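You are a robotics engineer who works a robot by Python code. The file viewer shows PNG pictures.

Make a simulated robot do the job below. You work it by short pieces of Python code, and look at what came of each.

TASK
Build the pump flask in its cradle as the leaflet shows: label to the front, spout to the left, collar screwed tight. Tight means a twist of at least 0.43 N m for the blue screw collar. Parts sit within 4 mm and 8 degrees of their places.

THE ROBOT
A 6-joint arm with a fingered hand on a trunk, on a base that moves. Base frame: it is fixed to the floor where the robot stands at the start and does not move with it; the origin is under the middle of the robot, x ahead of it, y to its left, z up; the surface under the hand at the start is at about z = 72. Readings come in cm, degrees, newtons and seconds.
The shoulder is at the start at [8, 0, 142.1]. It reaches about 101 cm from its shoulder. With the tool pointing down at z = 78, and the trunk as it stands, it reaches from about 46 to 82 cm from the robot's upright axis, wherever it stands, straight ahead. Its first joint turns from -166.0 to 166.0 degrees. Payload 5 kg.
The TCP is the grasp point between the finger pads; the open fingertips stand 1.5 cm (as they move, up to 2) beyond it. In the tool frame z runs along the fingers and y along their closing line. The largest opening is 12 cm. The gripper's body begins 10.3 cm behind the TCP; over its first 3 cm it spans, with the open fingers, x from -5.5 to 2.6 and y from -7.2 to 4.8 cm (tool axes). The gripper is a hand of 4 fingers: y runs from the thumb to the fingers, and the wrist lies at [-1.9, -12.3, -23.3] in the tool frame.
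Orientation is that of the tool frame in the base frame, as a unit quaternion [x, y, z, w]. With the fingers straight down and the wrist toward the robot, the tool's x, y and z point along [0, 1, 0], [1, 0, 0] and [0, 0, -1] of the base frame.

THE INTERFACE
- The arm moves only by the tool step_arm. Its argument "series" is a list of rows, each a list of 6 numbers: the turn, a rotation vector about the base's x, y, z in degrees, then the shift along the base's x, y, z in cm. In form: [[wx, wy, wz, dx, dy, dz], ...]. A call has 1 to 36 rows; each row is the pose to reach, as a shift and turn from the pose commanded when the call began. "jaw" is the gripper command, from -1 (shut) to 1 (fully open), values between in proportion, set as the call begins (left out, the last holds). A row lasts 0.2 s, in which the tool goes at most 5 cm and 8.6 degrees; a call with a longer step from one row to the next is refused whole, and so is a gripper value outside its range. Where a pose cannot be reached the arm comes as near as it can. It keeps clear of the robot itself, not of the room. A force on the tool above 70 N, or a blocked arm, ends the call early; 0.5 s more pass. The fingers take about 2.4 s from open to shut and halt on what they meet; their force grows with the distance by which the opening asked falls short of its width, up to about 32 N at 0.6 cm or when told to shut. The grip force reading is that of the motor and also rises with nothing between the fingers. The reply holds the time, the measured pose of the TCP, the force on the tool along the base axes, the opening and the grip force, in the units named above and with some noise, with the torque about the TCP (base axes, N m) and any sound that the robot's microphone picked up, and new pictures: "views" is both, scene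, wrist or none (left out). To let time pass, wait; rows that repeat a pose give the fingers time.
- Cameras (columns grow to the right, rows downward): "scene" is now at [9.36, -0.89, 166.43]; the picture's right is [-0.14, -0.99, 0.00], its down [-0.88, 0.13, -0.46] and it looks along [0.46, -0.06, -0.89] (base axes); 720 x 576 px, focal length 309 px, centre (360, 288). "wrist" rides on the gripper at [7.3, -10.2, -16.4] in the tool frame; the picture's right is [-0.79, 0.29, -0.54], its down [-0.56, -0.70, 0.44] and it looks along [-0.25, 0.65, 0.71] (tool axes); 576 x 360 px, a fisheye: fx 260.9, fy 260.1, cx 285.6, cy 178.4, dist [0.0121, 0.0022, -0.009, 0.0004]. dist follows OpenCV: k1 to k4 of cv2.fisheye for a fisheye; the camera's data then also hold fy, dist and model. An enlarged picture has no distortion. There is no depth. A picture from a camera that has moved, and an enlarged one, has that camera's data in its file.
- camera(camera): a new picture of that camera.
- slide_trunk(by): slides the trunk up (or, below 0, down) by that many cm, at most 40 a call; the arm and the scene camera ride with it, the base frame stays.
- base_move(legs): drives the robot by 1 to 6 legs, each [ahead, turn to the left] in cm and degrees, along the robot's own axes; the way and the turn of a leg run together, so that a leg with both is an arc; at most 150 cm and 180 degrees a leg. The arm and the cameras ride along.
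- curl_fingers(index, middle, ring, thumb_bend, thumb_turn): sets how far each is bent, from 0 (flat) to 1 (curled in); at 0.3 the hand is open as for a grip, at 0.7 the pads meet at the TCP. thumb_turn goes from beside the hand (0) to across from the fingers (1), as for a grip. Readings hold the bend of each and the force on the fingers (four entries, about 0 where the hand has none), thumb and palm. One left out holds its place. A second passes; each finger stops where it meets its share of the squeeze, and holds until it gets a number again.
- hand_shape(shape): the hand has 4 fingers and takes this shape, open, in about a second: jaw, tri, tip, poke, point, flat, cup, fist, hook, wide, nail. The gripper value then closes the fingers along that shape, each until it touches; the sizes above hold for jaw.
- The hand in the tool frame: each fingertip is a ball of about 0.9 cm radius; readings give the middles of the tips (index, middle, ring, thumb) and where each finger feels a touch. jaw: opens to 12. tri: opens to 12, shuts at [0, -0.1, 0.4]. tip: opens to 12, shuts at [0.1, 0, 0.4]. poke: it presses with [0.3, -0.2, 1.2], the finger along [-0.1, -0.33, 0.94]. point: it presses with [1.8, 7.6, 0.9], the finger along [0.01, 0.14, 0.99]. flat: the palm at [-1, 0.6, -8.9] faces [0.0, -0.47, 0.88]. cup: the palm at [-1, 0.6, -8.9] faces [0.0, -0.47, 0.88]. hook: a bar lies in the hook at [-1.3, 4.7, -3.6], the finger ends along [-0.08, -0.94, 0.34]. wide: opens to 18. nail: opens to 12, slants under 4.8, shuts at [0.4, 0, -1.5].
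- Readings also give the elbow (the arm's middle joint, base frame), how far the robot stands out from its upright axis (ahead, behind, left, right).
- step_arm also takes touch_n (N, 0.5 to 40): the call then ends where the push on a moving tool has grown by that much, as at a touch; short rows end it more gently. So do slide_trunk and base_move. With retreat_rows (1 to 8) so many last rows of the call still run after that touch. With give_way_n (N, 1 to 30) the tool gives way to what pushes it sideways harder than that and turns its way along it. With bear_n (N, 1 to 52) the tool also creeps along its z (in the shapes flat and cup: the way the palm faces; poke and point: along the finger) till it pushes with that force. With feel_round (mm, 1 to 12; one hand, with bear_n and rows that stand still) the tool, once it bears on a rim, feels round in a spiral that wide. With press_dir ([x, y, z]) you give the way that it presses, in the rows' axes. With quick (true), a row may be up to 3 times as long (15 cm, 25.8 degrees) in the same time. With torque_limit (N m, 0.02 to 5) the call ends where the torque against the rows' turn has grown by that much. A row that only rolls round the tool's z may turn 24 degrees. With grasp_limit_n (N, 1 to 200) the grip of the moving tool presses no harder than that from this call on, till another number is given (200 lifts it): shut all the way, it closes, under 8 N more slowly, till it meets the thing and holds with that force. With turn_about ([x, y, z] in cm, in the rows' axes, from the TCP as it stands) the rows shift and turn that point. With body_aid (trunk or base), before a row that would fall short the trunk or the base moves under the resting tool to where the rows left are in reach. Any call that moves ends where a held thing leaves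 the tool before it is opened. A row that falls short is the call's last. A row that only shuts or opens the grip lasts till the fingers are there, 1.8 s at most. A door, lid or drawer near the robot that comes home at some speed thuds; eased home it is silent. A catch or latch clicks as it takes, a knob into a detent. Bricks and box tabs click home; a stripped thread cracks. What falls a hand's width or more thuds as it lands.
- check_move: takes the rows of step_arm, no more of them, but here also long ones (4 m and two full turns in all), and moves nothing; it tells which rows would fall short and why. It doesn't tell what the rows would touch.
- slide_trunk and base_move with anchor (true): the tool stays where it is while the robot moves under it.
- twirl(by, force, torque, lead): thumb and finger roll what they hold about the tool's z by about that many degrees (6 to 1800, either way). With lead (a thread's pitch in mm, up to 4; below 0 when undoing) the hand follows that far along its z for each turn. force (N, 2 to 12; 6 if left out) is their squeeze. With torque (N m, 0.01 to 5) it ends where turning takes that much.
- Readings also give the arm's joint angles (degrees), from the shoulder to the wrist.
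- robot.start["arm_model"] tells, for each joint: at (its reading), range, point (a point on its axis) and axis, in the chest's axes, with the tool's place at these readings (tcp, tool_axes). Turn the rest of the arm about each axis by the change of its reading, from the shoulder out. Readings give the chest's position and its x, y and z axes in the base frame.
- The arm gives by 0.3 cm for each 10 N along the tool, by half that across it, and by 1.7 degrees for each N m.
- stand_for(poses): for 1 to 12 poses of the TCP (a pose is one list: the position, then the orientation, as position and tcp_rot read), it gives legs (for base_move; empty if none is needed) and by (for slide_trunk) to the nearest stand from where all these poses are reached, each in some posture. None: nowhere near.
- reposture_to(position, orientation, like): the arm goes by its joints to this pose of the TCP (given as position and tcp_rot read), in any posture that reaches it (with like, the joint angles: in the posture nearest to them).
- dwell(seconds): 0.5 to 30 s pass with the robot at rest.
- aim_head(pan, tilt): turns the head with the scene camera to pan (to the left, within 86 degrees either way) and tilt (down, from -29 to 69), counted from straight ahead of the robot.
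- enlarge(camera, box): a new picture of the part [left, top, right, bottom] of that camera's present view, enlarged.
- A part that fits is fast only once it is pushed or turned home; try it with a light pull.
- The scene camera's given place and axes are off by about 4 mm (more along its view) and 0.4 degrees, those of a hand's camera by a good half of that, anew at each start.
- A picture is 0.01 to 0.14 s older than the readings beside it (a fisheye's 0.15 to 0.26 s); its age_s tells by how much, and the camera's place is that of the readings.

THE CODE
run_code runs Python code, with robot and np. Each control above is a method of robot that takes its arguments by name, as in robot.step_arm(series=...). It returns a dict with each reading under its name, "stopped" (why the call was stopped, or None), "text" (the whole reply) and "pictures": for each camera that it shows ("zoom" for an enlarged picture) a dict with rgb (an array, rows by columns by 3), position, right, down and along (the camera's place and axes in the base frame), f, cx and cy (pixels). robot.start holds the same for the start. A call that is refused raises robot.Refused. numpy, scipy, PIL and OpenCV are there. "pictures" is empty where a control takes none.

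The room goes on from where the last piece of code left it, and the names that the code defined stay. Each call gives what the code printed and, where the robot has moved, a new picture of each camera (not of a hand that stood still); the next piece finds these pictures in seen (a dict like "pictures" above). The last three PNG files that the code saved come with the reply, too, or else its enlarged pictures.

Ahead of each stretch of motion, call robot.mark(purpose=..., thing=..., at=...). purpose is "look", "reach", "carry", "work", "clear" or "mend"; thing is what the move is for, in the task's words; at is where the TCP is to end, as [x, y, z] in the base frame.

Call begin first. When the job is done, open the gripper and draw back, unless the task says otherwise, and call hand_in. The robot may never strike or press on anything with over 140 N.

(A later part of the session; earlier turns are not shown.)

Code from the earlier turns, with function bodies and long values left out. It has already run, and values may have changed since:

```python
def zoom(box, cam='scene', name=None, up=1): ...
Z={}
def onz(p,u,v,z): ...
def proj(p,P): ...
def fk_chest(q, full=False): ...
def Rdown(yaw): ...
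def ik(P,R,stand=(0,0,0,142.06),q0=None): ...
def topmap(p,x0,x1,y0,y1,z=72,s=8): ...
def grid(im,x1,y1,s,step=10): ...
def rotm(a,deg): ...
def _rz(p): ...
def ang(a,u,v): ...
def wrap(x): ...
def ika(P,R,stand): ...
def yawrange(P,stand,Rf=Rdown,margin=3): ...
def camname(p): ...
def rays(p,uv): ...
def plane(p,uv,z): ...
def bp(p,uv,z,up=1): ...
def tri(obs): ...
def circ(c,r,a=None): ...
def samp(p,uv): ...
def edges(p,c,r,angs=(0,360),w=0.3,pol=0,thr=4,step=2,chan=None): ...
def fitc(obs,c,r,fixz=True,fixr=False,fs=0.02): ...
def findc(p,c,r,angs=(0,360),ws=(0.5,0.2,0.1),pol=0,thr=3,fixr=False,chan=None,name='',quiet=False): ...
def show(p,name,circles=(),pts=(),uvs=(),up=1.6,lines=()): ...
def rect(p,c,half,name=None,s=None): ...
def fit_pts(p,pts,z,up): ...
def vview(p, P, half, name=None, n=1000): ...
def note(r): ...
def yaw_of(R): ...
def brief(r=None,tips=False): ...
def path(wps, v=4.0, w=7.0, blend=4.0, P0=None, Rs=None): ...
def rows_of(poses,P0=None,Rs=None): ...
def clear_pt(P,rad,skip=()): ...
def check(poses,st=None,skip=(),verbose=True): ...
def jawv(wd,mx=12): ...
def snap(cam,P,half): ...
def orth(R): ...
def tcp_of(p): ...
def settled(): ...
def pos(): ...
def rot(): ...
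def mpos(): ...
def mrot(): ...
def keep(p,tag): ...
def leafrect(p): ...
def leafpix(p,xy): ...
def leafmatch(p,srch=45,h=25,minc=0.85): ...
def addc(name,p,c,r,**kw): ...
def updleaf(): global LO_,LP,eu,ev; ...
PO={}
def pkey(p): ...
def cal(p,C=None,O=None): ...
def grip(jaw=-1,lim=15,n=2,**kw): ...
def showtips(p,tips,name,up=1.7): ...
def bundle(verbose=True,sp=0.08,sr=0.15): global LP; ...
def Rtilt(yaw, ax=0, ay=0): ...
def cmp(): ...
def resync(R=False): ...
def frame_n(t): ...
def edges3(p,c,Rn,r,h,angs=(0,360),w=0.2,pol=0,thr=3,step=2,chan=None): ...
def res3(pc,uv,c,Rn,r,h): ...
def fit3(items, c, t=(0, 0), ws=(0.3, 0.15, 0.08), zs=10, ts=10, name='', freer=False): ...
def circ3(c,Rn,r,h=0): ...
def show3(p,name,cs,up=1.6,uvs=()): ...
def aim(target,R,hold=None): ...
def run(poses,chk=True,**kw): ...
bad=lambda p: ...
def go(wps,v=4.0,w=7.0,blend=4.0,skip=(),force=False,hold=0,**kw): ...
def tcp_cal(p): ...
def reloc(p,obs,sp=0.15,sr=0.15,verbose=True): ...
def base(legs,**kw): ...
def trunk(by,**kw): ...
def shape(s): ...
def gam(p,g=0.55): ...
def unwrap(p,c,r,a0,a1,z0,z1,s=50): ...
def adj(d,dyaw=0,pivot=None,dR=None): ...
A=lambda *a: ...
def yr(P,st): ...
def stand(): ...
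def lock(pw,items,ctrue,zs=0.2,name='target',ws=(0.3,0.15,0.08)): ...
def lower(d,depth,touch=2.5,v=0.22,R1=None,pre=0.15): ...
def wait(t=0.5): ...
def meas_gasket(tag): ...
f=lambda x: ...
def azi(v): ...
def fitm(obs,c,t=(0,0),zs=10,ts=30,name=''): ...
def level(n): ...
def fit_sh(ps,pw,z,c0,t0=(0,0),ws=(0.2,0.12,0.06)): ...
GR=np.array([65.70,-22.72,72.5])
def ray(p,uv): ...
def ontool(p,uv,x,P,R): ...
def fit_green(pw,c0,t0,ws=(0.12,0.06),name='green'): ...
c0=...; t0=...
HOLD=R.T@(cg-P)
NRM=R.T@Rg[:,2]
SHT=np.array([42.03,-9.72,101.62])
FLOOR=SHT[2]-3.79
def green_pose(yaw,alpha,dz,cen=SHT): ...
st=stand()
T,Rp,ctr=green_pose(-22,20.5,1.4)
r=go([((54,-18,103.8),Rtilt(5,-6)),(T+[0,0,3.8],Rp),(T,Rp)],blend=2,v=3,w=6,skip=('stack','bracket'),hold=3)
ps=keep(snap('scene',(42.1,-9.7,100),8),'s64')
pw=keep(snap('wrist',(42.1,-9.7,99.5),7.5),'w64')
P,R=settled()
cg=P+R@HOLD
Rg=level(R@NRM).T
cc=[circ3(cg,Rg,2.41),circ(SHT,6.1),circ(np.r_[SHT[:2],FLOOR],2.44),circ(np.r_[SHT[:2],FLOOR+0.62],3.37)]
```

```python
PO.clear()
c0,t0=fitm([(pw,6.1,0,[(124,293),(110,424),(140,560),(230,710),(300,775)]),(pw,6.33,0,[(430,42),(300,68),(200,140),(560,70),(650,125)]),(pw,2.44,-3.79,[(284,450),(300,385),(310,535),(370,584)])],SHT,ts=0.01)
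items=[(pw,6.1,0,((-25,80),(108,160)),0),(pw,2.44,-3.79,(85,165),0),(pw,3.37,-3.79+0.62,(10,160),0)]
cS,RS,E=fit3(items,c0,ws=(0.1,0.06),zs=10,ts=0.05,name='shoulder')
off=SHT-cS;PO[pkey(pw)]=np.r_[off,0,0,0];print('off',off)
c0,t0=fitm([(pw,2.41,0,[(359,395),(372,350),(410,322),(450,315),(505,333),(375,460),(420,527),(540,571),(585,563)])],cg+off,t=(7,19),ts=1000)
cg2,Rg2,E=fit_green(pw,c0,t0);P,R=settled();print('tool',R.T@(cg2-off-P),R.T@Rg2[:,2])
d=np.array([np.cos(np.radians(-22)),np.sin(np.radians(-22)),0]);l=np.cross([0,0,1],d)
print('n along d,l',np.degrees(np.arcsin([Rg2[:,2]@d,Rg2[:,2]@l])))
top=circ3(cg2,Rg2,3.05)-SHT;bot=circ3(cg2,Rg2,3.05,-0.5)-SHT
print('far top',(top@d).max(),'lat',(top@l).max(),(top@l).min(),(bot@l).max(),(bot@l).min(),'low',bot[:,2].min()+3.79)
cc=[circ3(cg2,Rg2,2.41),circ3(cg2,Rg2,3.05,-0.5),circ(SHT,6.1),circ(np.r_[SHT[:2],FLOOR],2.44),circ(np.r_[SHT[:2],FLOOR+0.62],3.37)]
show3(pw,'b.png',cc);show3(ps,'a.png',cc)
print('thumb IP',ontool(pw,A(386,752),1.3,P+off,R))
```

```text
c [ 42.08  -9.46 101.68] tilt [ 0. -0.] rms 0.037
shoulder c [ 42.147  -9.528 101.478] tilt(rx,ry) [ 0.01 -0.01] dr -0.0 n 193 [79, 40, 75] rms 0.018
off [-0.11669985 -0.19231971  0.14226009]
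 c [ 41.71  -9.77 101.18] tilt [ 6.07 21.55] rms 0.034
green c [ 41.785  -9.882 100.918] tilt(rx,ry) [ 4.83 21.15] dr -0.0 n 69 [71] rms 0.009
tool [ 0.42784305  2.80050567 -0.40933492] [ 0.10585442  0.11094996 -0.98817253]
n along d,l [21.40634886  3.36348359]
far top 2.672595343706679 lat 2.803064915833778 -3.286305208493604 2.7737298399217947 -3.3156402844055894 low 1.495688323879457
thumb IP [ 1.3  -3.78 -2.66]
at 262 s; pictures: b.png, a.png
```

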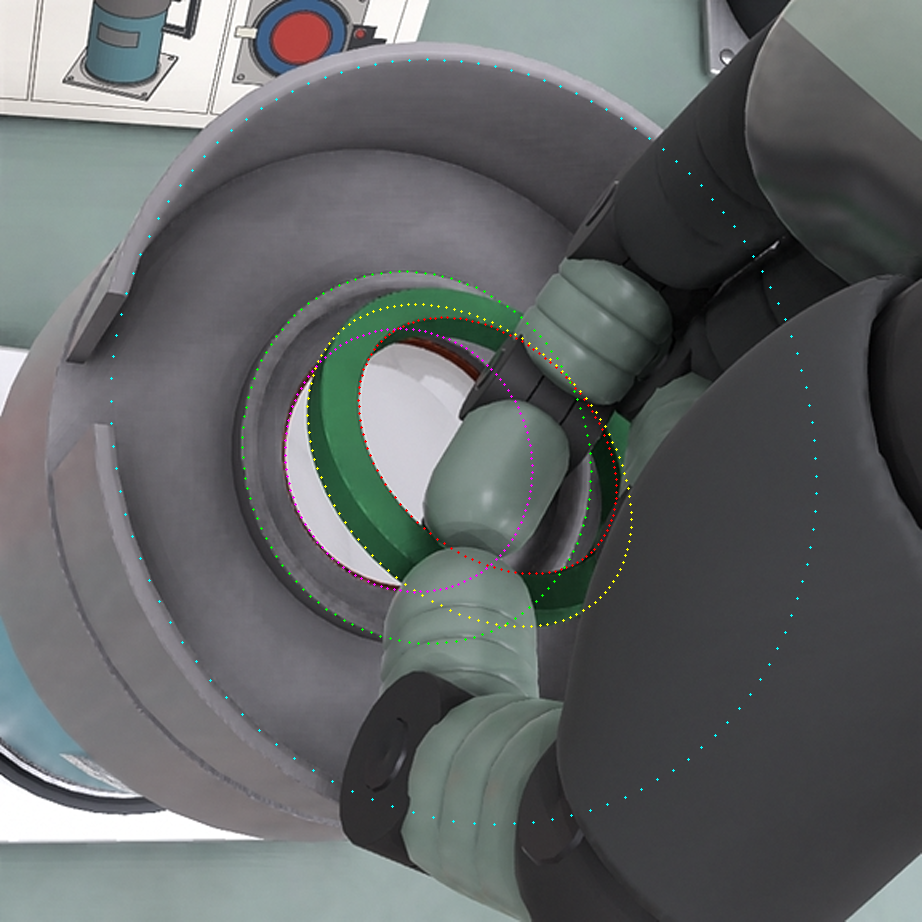

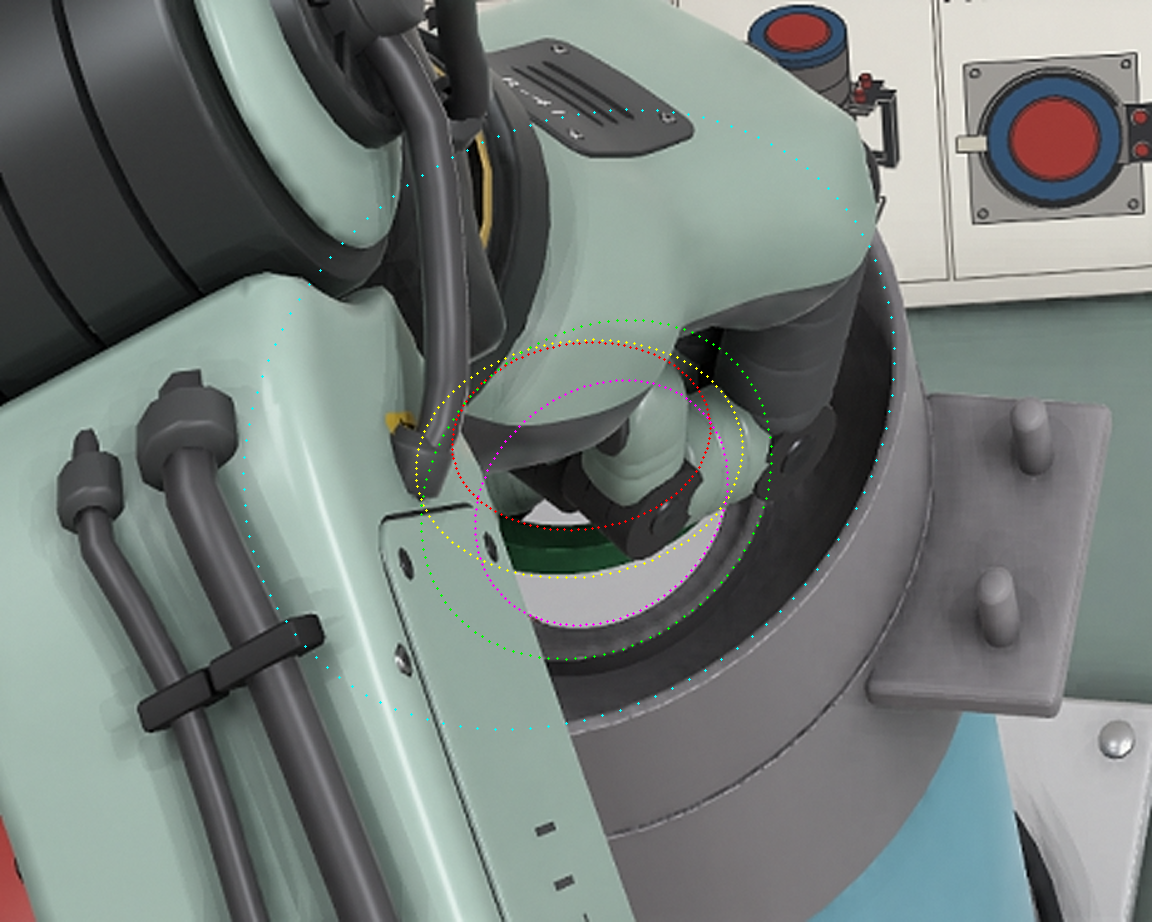

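```python
PO.clear();resync()
P1,R1=adj(0.36*d+0.21*l+[0,0,-0.6],pivot=cg2-off,dR=rotm(d,2.5))
ps_=path([(P1,R1),(P1+[0,0,-0.75],R1)],v=0.3,w=1.5,blend=0.2)
r=run(ps_,touch_n=1.5,chk=False);brief(r,True)
r=wait(0.5)
def meas_green(tag,cguess,tguess):
    PO.clear();pw=keep(snap('wrist',(42.1,-9.7,99.5),7.5),'w'+tag);ps=keep(snap('scene',(42.1,-9.7,99),7),'s'+tag)
    items=[(pw,6.1,0,((-25,80),(108,160)),0),(pw,3.37,-3.79+0.62,(50,160),0)]
    cS,RS,E=fit3(items,SHT-off,ws=(0.15,0.1,0.06),zs=10,ts=0.05,name='shoulder')
    o=SHT-cS;PO[pkey(pw)]=np.r_[o,0,0,0];P,R=settled()
    cg2,Rg2,E=fit_green(pw,P+o+R@cguess,tguess,ws=(0.2,0.12,0.06));print('tool',R.T@(cg2-o-P),R.T@Rg2[:,2])
    print('n along d,l',np.degrees(np.arcsin([Rg2[:,2]@d,Rg2[:,2]@l])))
    top=circ3(cg2,Rg2,3.05)-SHT;bot=circ3(cg2,Rg2,3.05,-0.5)-SHT
    print('far top',(top@d).max(),'lat',(top@l).max(),(top@l).min(),'low',bot[:,2].min()+3.79)
    cc=[circ3(cg2,Rg2,2.41),circ3(cg2,Rg2,3.05,-0.5),circ(SHT,6.1),circ(np.r_[SHT[:2],FLOOR+0.62],3.37)]
    show3(pw,'b.png',cc);show3(ps,'a.png',cc);PO.clear();return cg2,Rg2,o
cg3,Rg3,o3=meas_green('65',np.array([0.43,2.8,-0.41]),(7,20))
```

```text
t263.3 p[39.98, -8.97, 99.71] yaw-21.3 zax[-12.   10.4] F[0.0, 0.3, 0.1] T[-0.04, 0.04, -0.01] w0.01 gf2.7 ff[2.5, 0.0, 0.0, 0.1, 2.5, 0.1] stop=None
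   tips [[0.61, 0.77, -1.4], [-1.12, -0.37, -6.44], [-3.41, -0.7, -7.26], [0.26, -1.23, -1.62]] bend [0.75, 0.98, 0.99, 0.5, 1.0]
   > touch: [[0.31, 0.1, -0.9], -, -, [0.14, -0.57, -0.89]]
   > joints allow a turn about the tool's z of: [30.0, -160.0]
t263.8 p[39.99, -8.96, 99.69] yaw-21.3 zax[-12.   10.4] F[0.4, 0.1, -1.3] T[0.0, -0.02, 0.01] w0.01 gf3.1 ff[2.7, 0.0, 0.0, 0.1, 2.5, 0.0] stop=None
   > mean force: [-0.42, 0.21, -0.35]
   > touch: [[0.24, 0.12, -0.93], -, -, [0.09, -0.54, -0.87]]
shoulder c [ 42.167  -9.585 101.378] tilt(rx,ry) [ 0.02 -0.01] dr 0.0 n 126 [76, 55] rms 0.02
green c [42.407 -9.884 99.621] tilt(rx,ry) [ 6.56 20.36] dr -0.0 n 70 [70] rms 0.006
tool [ 0.40796104  2.82642633 -0.37190915] [ 0.11293426  0.10961218 -0.98753786]
n along d,l [21.32774971  1.51188851]
far top 3.2515305431862007 lat 3.0376780825600846 -3.0597232840406394 low 0.21285425168752514
at 264 s; pictures: scene, wrist, b.png, a.png
```

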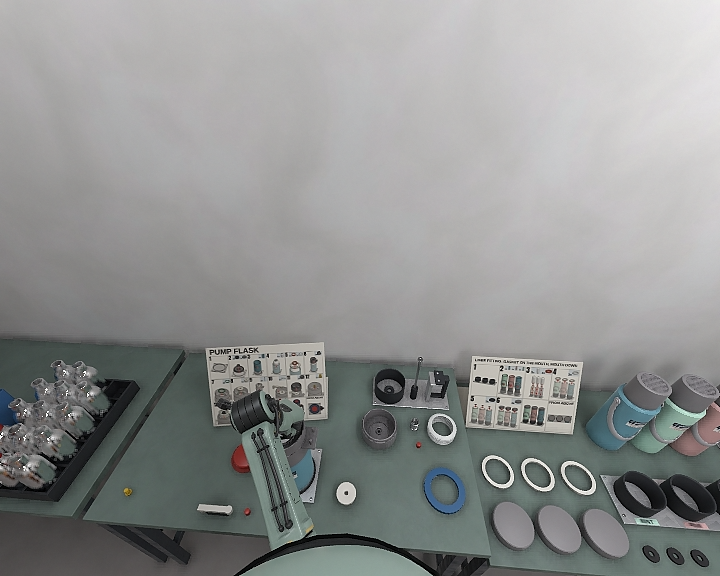

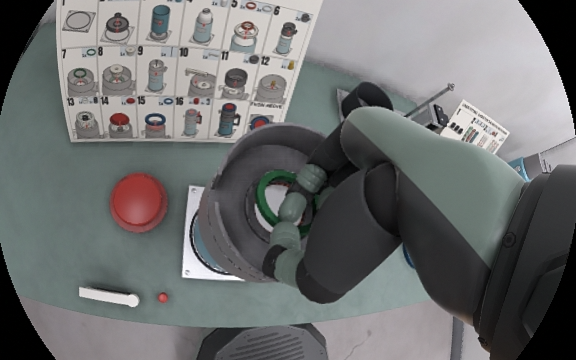

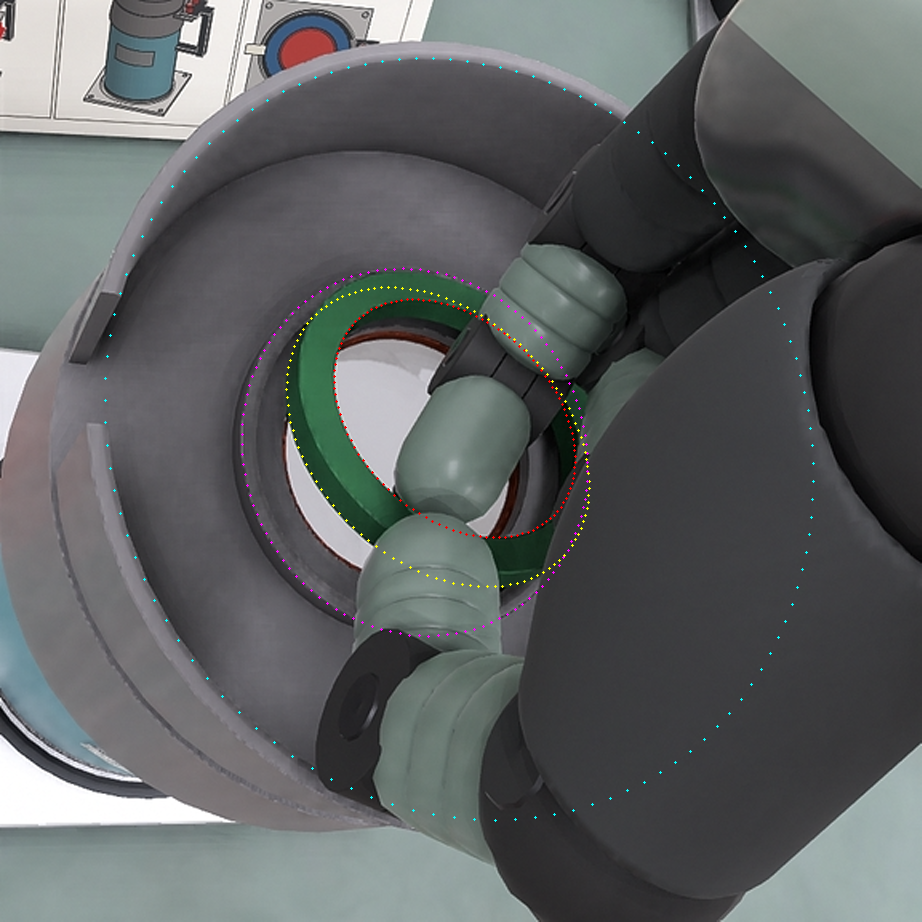

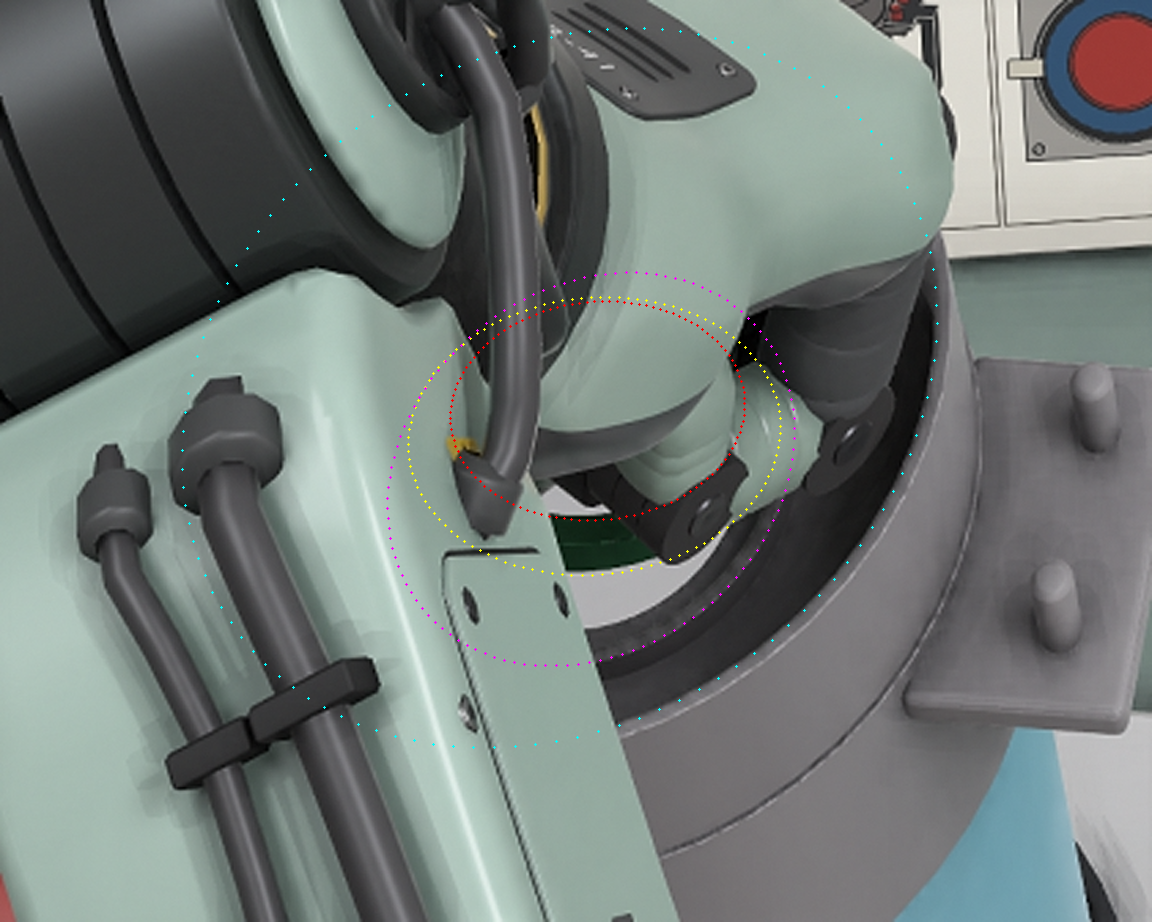

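```python
resync()
ps_=path([(pos()-0.13*d+[0,0,-0.2],None),(pos()-0.17*d+[0,0,-0.6],None)],v=0.15,blend=0.1)
r=run(ps_,touch_n=1.5,chk=False);brief(r,True)
r=wait(0.5)
cg3,Rg3,o3=meas_green('66',np.array([0.41,2.82,-0.45]),(7,19))
```

```text
t265.8 p[39.7, -9.0, 99.2] yaw-21.3 zax[-12.   10.4] F[0.2, -0.7, 0.6] T[0.0, 0.03, 0.03] w0.02 gf3.2 ff[2.3, 0.1, 0.0, 0.0, 3.0, 0.1] stop=stopped in row 7: the force on the tool changed by as much as was asked; the commanded pose now lies on the row's line, as far along as the tool got
   tips [[0.61, 0.77, -1.4], [-1.12, -0.37, -6.44], [-3.41, -0.7, -7.26], [0.46, -1.24, -1.64]] bend [0.75, 0.98, 0.99, 0.5, 1.0]
   > touch: [[0.28, 0.08, -0.82], -, -, [0.1, -0.53, -0.79]]
   > joints allow a turn about the tool's z of: [30.0, -160.0]
   > stopped in row 7: the force on the tool changed by as much as was asked; the commanded pose now lies on the row's line, as far along as the tool got
t266.3 p[39.7, -9.0, 99.2] yaw-21.3 zax[-12.   10.4] F[0.0, 0.5, 0.7] T[-0.01, 0.03, -0.04] w0.02 gf3.2 ff[2.3, 0.0, 0.0, 0.1, 3.0, 0.1] stop=None
   > mean force: [0.77, -0.34, 0.67]
   > touch: [[0.15, 0.06, -0.8], -, -, [0.13, -0.54, -0.8]]
shoulder c [ 42.046  -9.6   101.352] tilt(rx,ry) [ 0.02 -0.  ] dr 0.0 n 125 [75, 55] rms 0.019
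green c [42.302 -9.895 99.222] tilt(rx,ry) [-0.51 21.12] dr -0.0 n 67 [70] rms 0.007
tool [ 0.42314465  2.81000352 -0.45586219] [ 0.22764961  0.07761387 -0.97064501]
n along d,l [19.31756867  8.22621735]
far top 3.1957558823581094 lat 2.958600340717795 -3.0784753818106494 low -0.17337249687391587
at 266 s; pictures: scene, wrist, b.png, a.png
```

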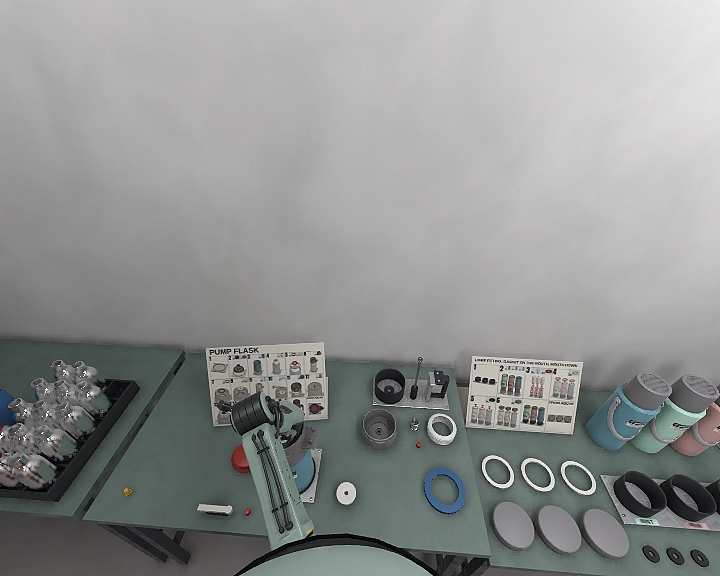

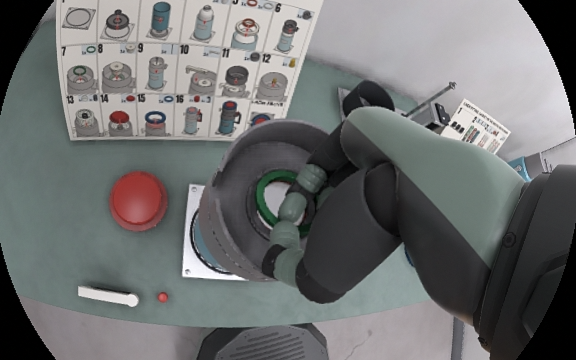

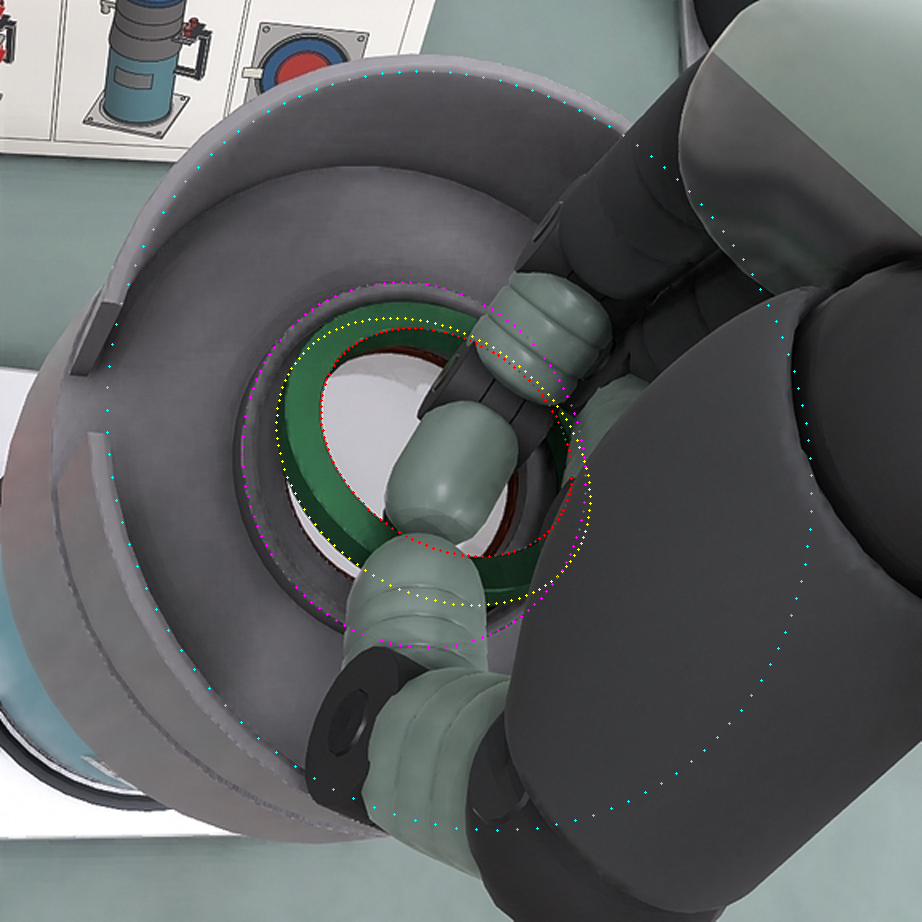

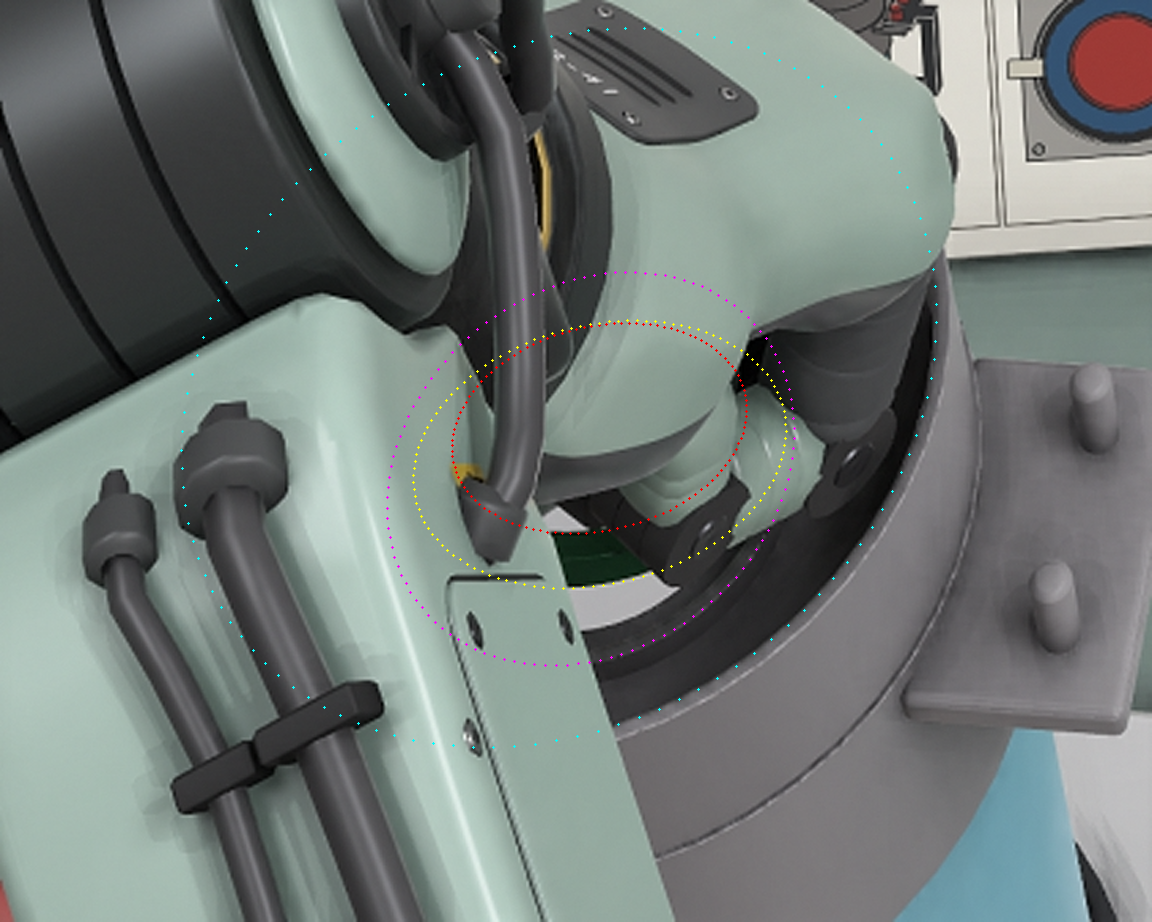

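```python
resync()
P0=pos()
ps_=[(P0+0.05*l,rot()),(P0+0.08*l+0.05*d+[0,0,0.1],rot()),(P0+0.08*l+0.1*d+[0,0,0.25],rot()),(P0+0.08*l+0.1*d+[0,0,0.4],rot()),(P0+0.08*l+0.1*d+[0,0,0.5],rot())]
r=run(ps_+[ps_[-1]]*3,jaw=jawv(1.1),chk=False);brief(r,True)
pw=keep(snap('wrist',(42.1,-9.7,99),6),'w67');show(pw,'b.png')
```

```text
t269.0 p[39.81, -9.0, 99.67] yaw-21.3 zax[-12.   10.4] F[-0.4, 0.4, 0.3] T[-0.01, 0.05, -0.03] w1.05 gf0.0 ff[0.0, 0.0, 0.0, 0.1, 0.1, 0.1] stop=None
   tips [[0.55, 1.49, -1.39], [-1.15, -0.45, -5.61], [-3.28, -0.83, -6.6], [0.27, -1.57, -1.6]] bend [0.73, 0.93, 0.95, 0.48, 1.0]
   > mean force: [0.02, 0.11, 0.32]
   > joints allow a turn about the tool's z of: [30.0, -160.0]
at 269 s; pictures: scene, wrist, b.png
```

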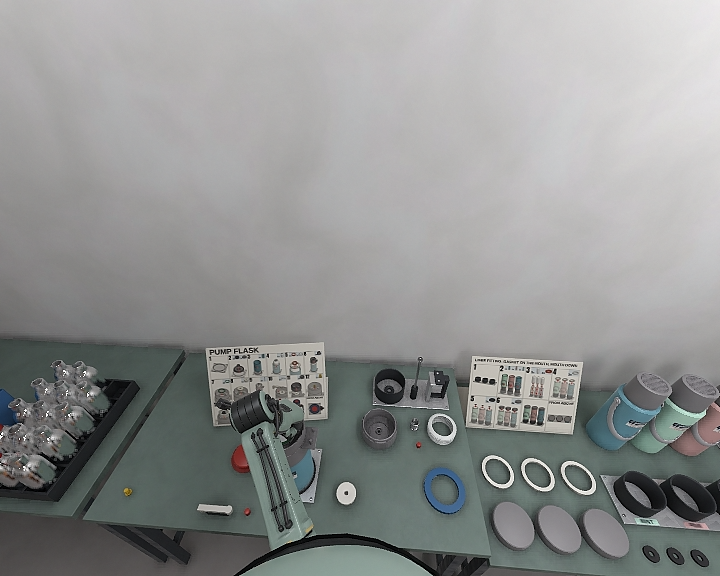

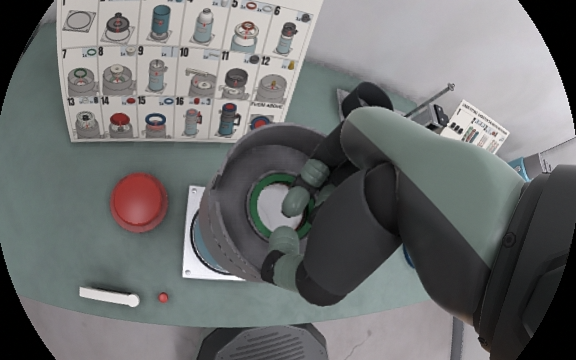

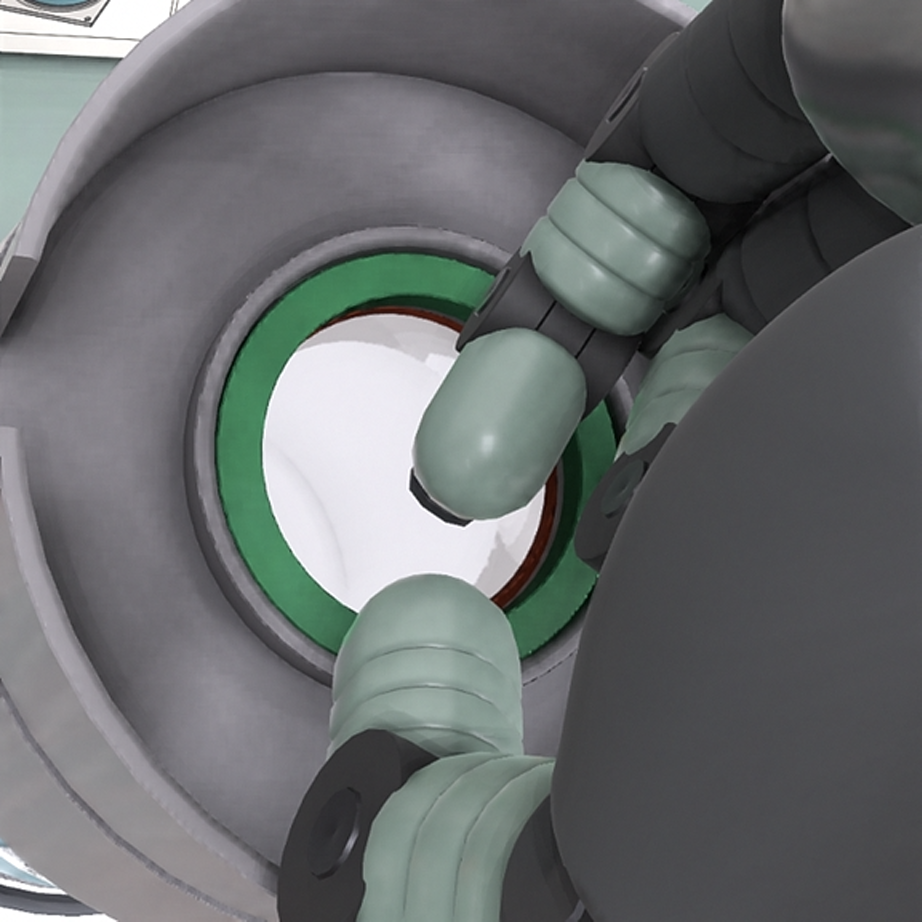

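```python
PO.clear();pw2=keep(snap('wrist',(42.1,-9.7,99.5),7.5),'w68')
cS,RS,E=fit3([(pw2,6.1,0,((-25,80),(108,160)),0),(pw2,3.37,-3.79+0.62,(0,160),0)],SHT-o3,ws=(0.15,0.1,0.06),zs=10,ts=0.05,name='shoulder')
cr,_,E=fit3([(pw,3.37,0,((0,160),(200,215)),0)],cS+[0,0,-3.17],ws=(0.1,0.06),zs=0.005,ts=10,name='raised rim')
cg,Rg,E=fit3([(pw,2.41,0,((0,165),(205,290)),0)],cS+[0,0,-3.29],ws=(0.1,0.06),zs=10,ts=10,name='green')
cg,Rg,E=fit3([(pw,2.41,0,((0,165),(205,290)),0)],cS+[0,0,-3.29],ws=(0.1,0.06),zs=0.005,ts=10,name='green z fixed')
show3(pw,'a.png',[circ3(cg,Rg,2.41),circ(cr,3.37)])
p=Z['w53'];PL=np.array([38,-27,74.5])
cp,rp,uv=findc(Z['shS5'],PL,2.9,ws=(0.5,0.2,0.1),angs=(-60,100),name='plug scene')
show3(Z['w54'],'b.png',[circ(cp,rp),circ(cp,0.5),circ(np.r_[cp[:2],72],2.3)])
show(Z['plugW2'],'c.png')
```

```text
shoulder c [ 42.065  -9.601 101.365] tilt(rx,ry) [0.01 0.  ] dr -0.0 n 153 [74, 80] rms 0.017
raised rim c [42.07  -9.591 98.194] tilt(rx,ry) [-0.66  1.11] dr -0.0 n 84 [84] rms 0.012
green c [42.048 -9.605 97.981] tilt(rx,ry) [-0.44  0.28] dr -0.0 n 118 [120] rms 0.008
green z fixed c [42.021 -9.573 98.074] tilt(rx,ry) [0.37 0.63] dr -0.0 n 117 [120] rms 0.008
plug scene c [ 37.856 -27.912  74.5  ] r 3.014 n 80 / 80 rms 0.005
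at 269 s; pictures: a.png, b.png, c.png
```

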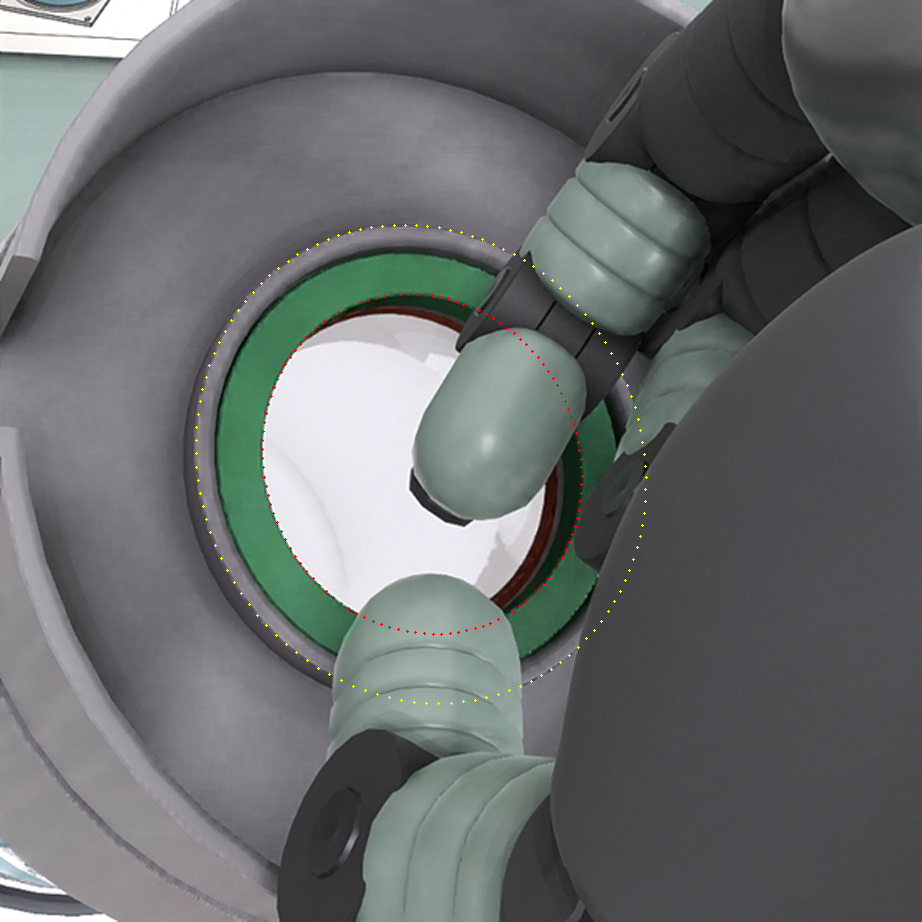

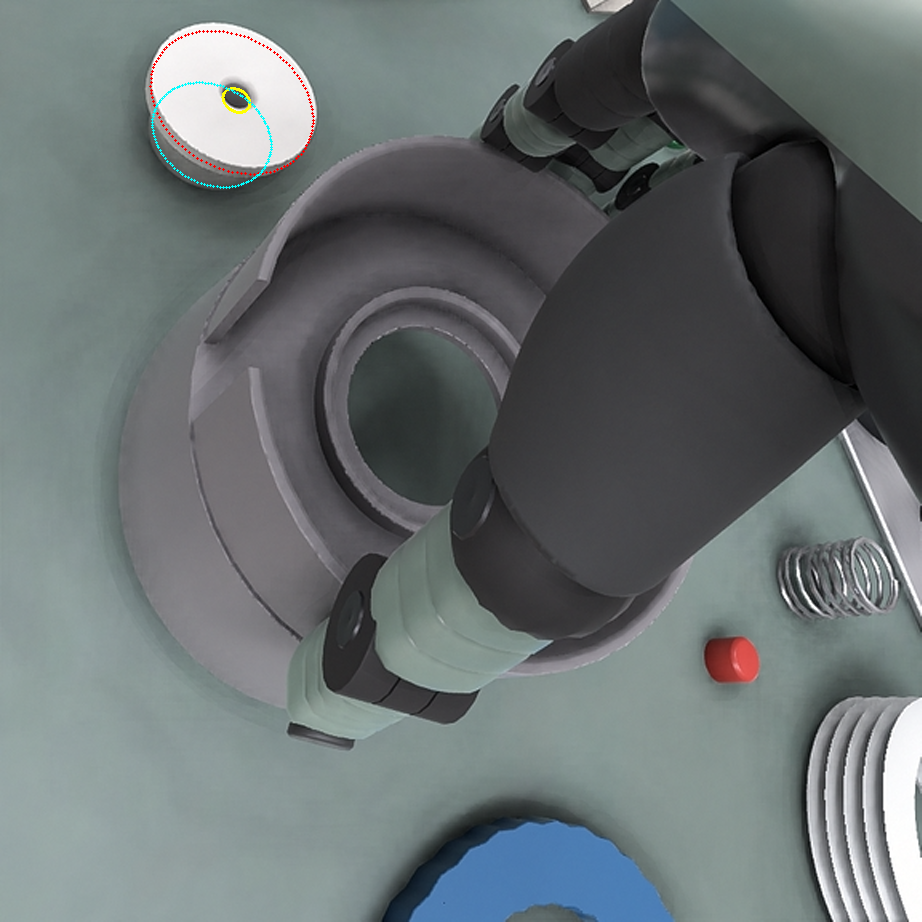

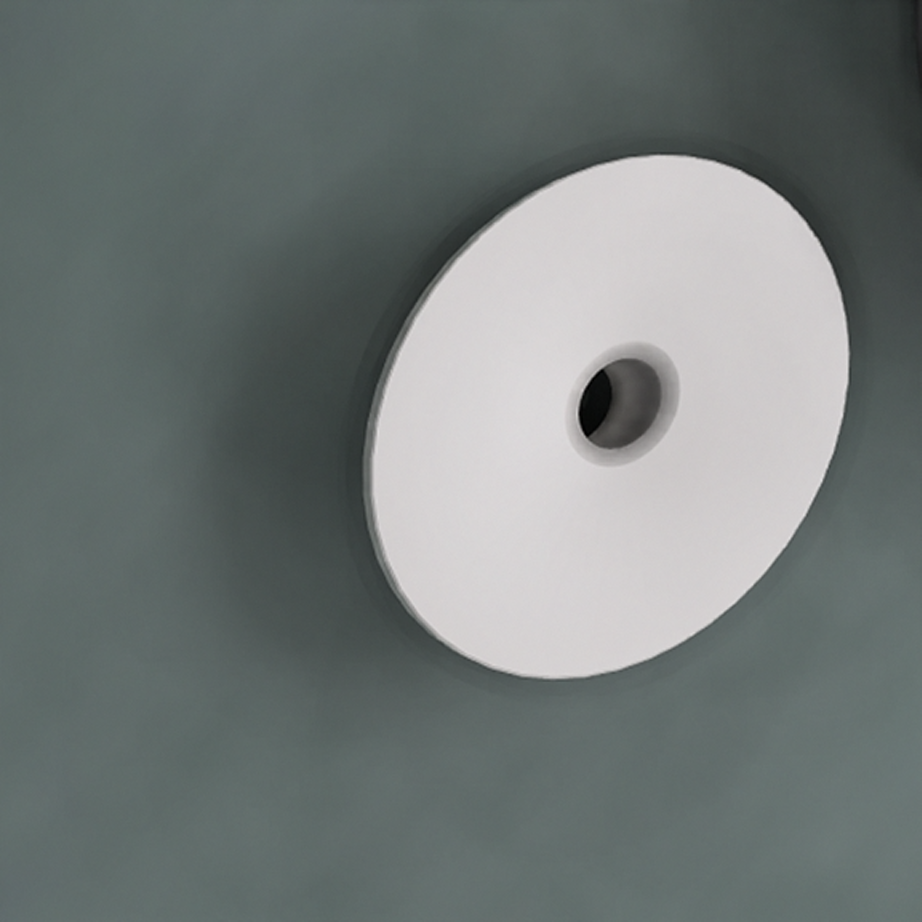

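```python
PO.clear()
cp,Rn,E=fit3([(Z['shS5'],3.0,0,(-60,100),0),(Z['w54'],3.0,0,(-20,200),0),(Z['w53'],3.0,0,(-20,50),0),(Z['plugW2'],3.0,0,(200,380),0)],(37.8,-27.9,74.75),ws=(0.3,0.15,0.08),ts=0.05,freer=True,name='plug')
for k in ['w54','w53','shS5','plugW2','s54']:
    findc(Z[k],cp,3.0,ws=(0.25,0.1),angs=(-20,100) if k!='plugW2' else (200,380),name=k)
vview(Z['w54'],(cp[0],cp[1],73.5),4,'a.png')
show3(Z['w54'],'b.png',[circ(cp,3.0),circ(cp-[0,0,0.6],3.0),circ(np.r_[cp[:2],72],2.33)],up=1.6)
```

```text
plug c [ 37.674 -27.964  75.112] tilt(rx,ry) [-0.   -0.02] dr -0.023 n 196 [80, 110, 2, 31] rms 0.017
w54 c [ 37.707 -28.006  75.112] r 3.003 n 60 / 60 rms 0.003
w53 c [ 37.87  -27.956  75.112] r 3.019 n 35 / 35 rms 0.003
shS5 c [ 37.637 -27.967  75.112] r 3.001 n 60 / 60 rms 0.004
plugW2 c [ 37.464 -28.034  75.112] r 3.016 n 90 / 90 rms 0.003
s54 c [ 37.652 -27.954  75.112] r 2.981 n 35 / 35 rms 0.005
vview px/cm 125.0 angle from vertical 36.9 dist 32.1
at 269 s; pictures: a.png, b.png
```

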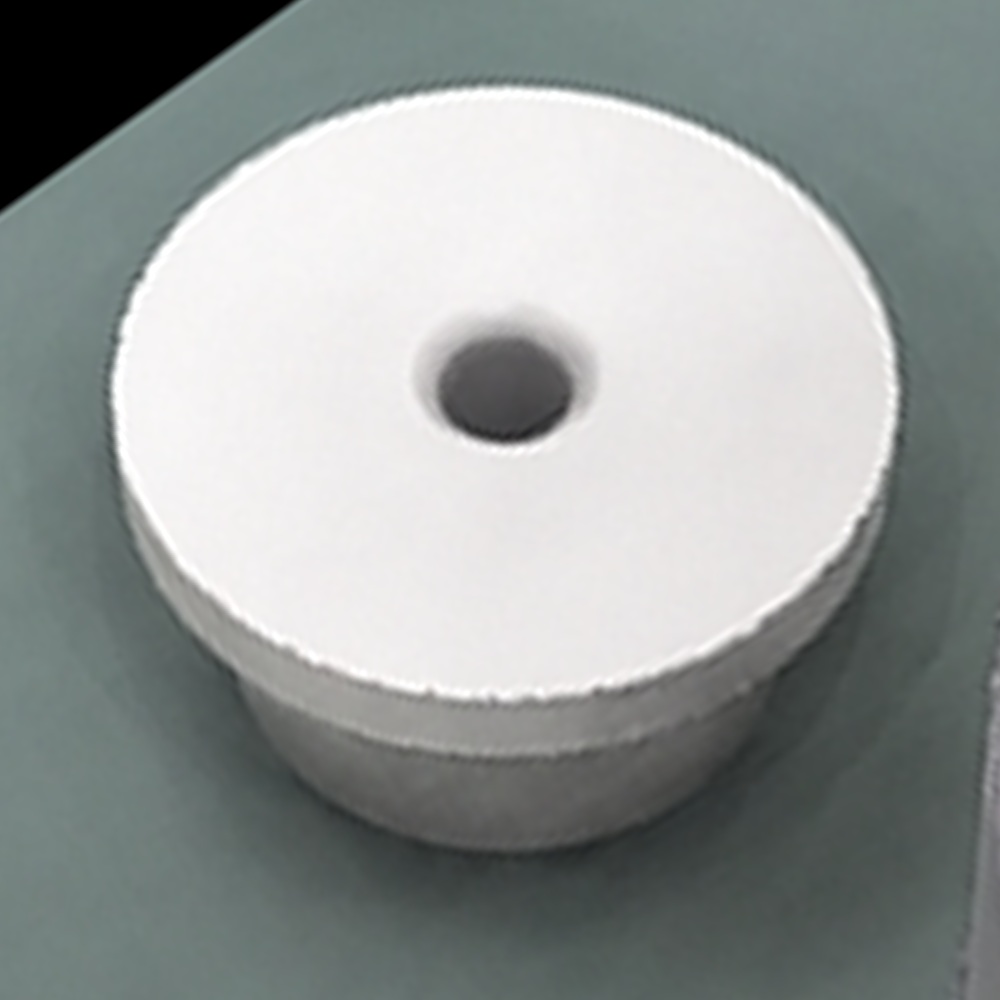

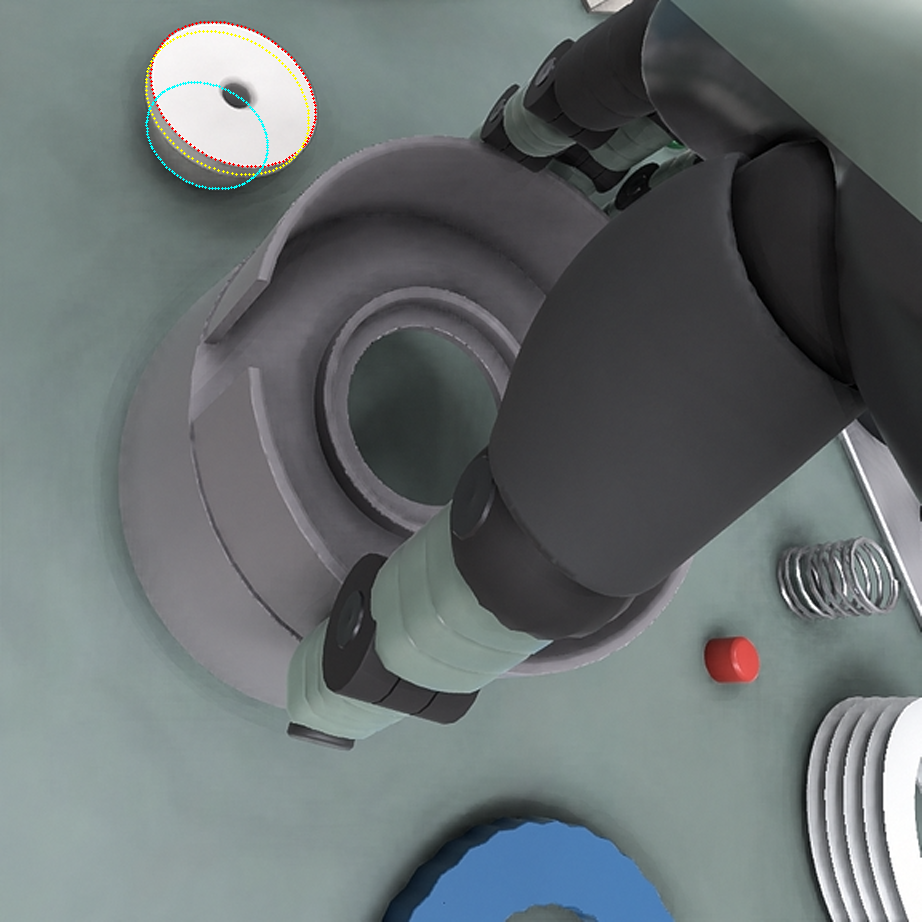

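```python
for k,caps in [('w49',[('thumb IP',(363,686),1.0),('thumb MCP',(545,612),1.1),('index DIP',(492,60),2.0)]),('w48',[('thumb IP',(353,712),1.0),('thumb MCP',(535,645),1.1),('index DIP',(490,72),2.05)])]:
    Pq,Rq=tcp_of(Z[k])
    for n_,uv,x in caps: print(k,n_,ontool(Z[k],A(*uv),x,Pq,Rq))
# two-view joints (s50 sees the -x caps)
Pq,Rq=tcp_of(Z['w50'])
print('thumb IP (scene)',ontool(Z['s50'],A(380,565),-1.0,Pq,Rq),'ring DIP',ontool(Z['s50'],A(672,337),-4.1,Pq,Rq),'ring PIP',ontool(Z['s50'],A(835,252),-4.15,Pq,Rq))
full=seen['wrist'];st=stand()
for cz in (148,152,155.8): print(cz,yawrange((37.66,-27.96,75.3),st[:3]+(cz,)),yawrange((42,-9.7,106),st[:3]+(cz,)))
show(Z['w46'],'a.png');show(Z['w43'],'b.png')
```

```text
w49 thumb IP [ 1.   -4.79 -1.54]
w49 thumb MCP [ 1.1  -4.71 -5.11]
w49 index DIP [ 2.    5.09 -0.06]
w48 thumb IP [ 1.   -4.87 -1.53]
w48 thumb MCP [ 1.1  -4.85 -5.11]
w48 index DIP [ 2.05  4.94 -0.34]
thumb IP (scene) [-1.   -4.68 -2.22] ring DIP [-4.1  -0.76 -5.55] ring PIP [-4.15  2.61 -3.01]
148 [(-150, -20), (30, 170)] [(-20, 90)]
152 [(-140, 170)] [(-30, 100)]
155.8 [(-120, 130)] [(-40, 110)]
at 269 s; pictures: a.png, b.png
```

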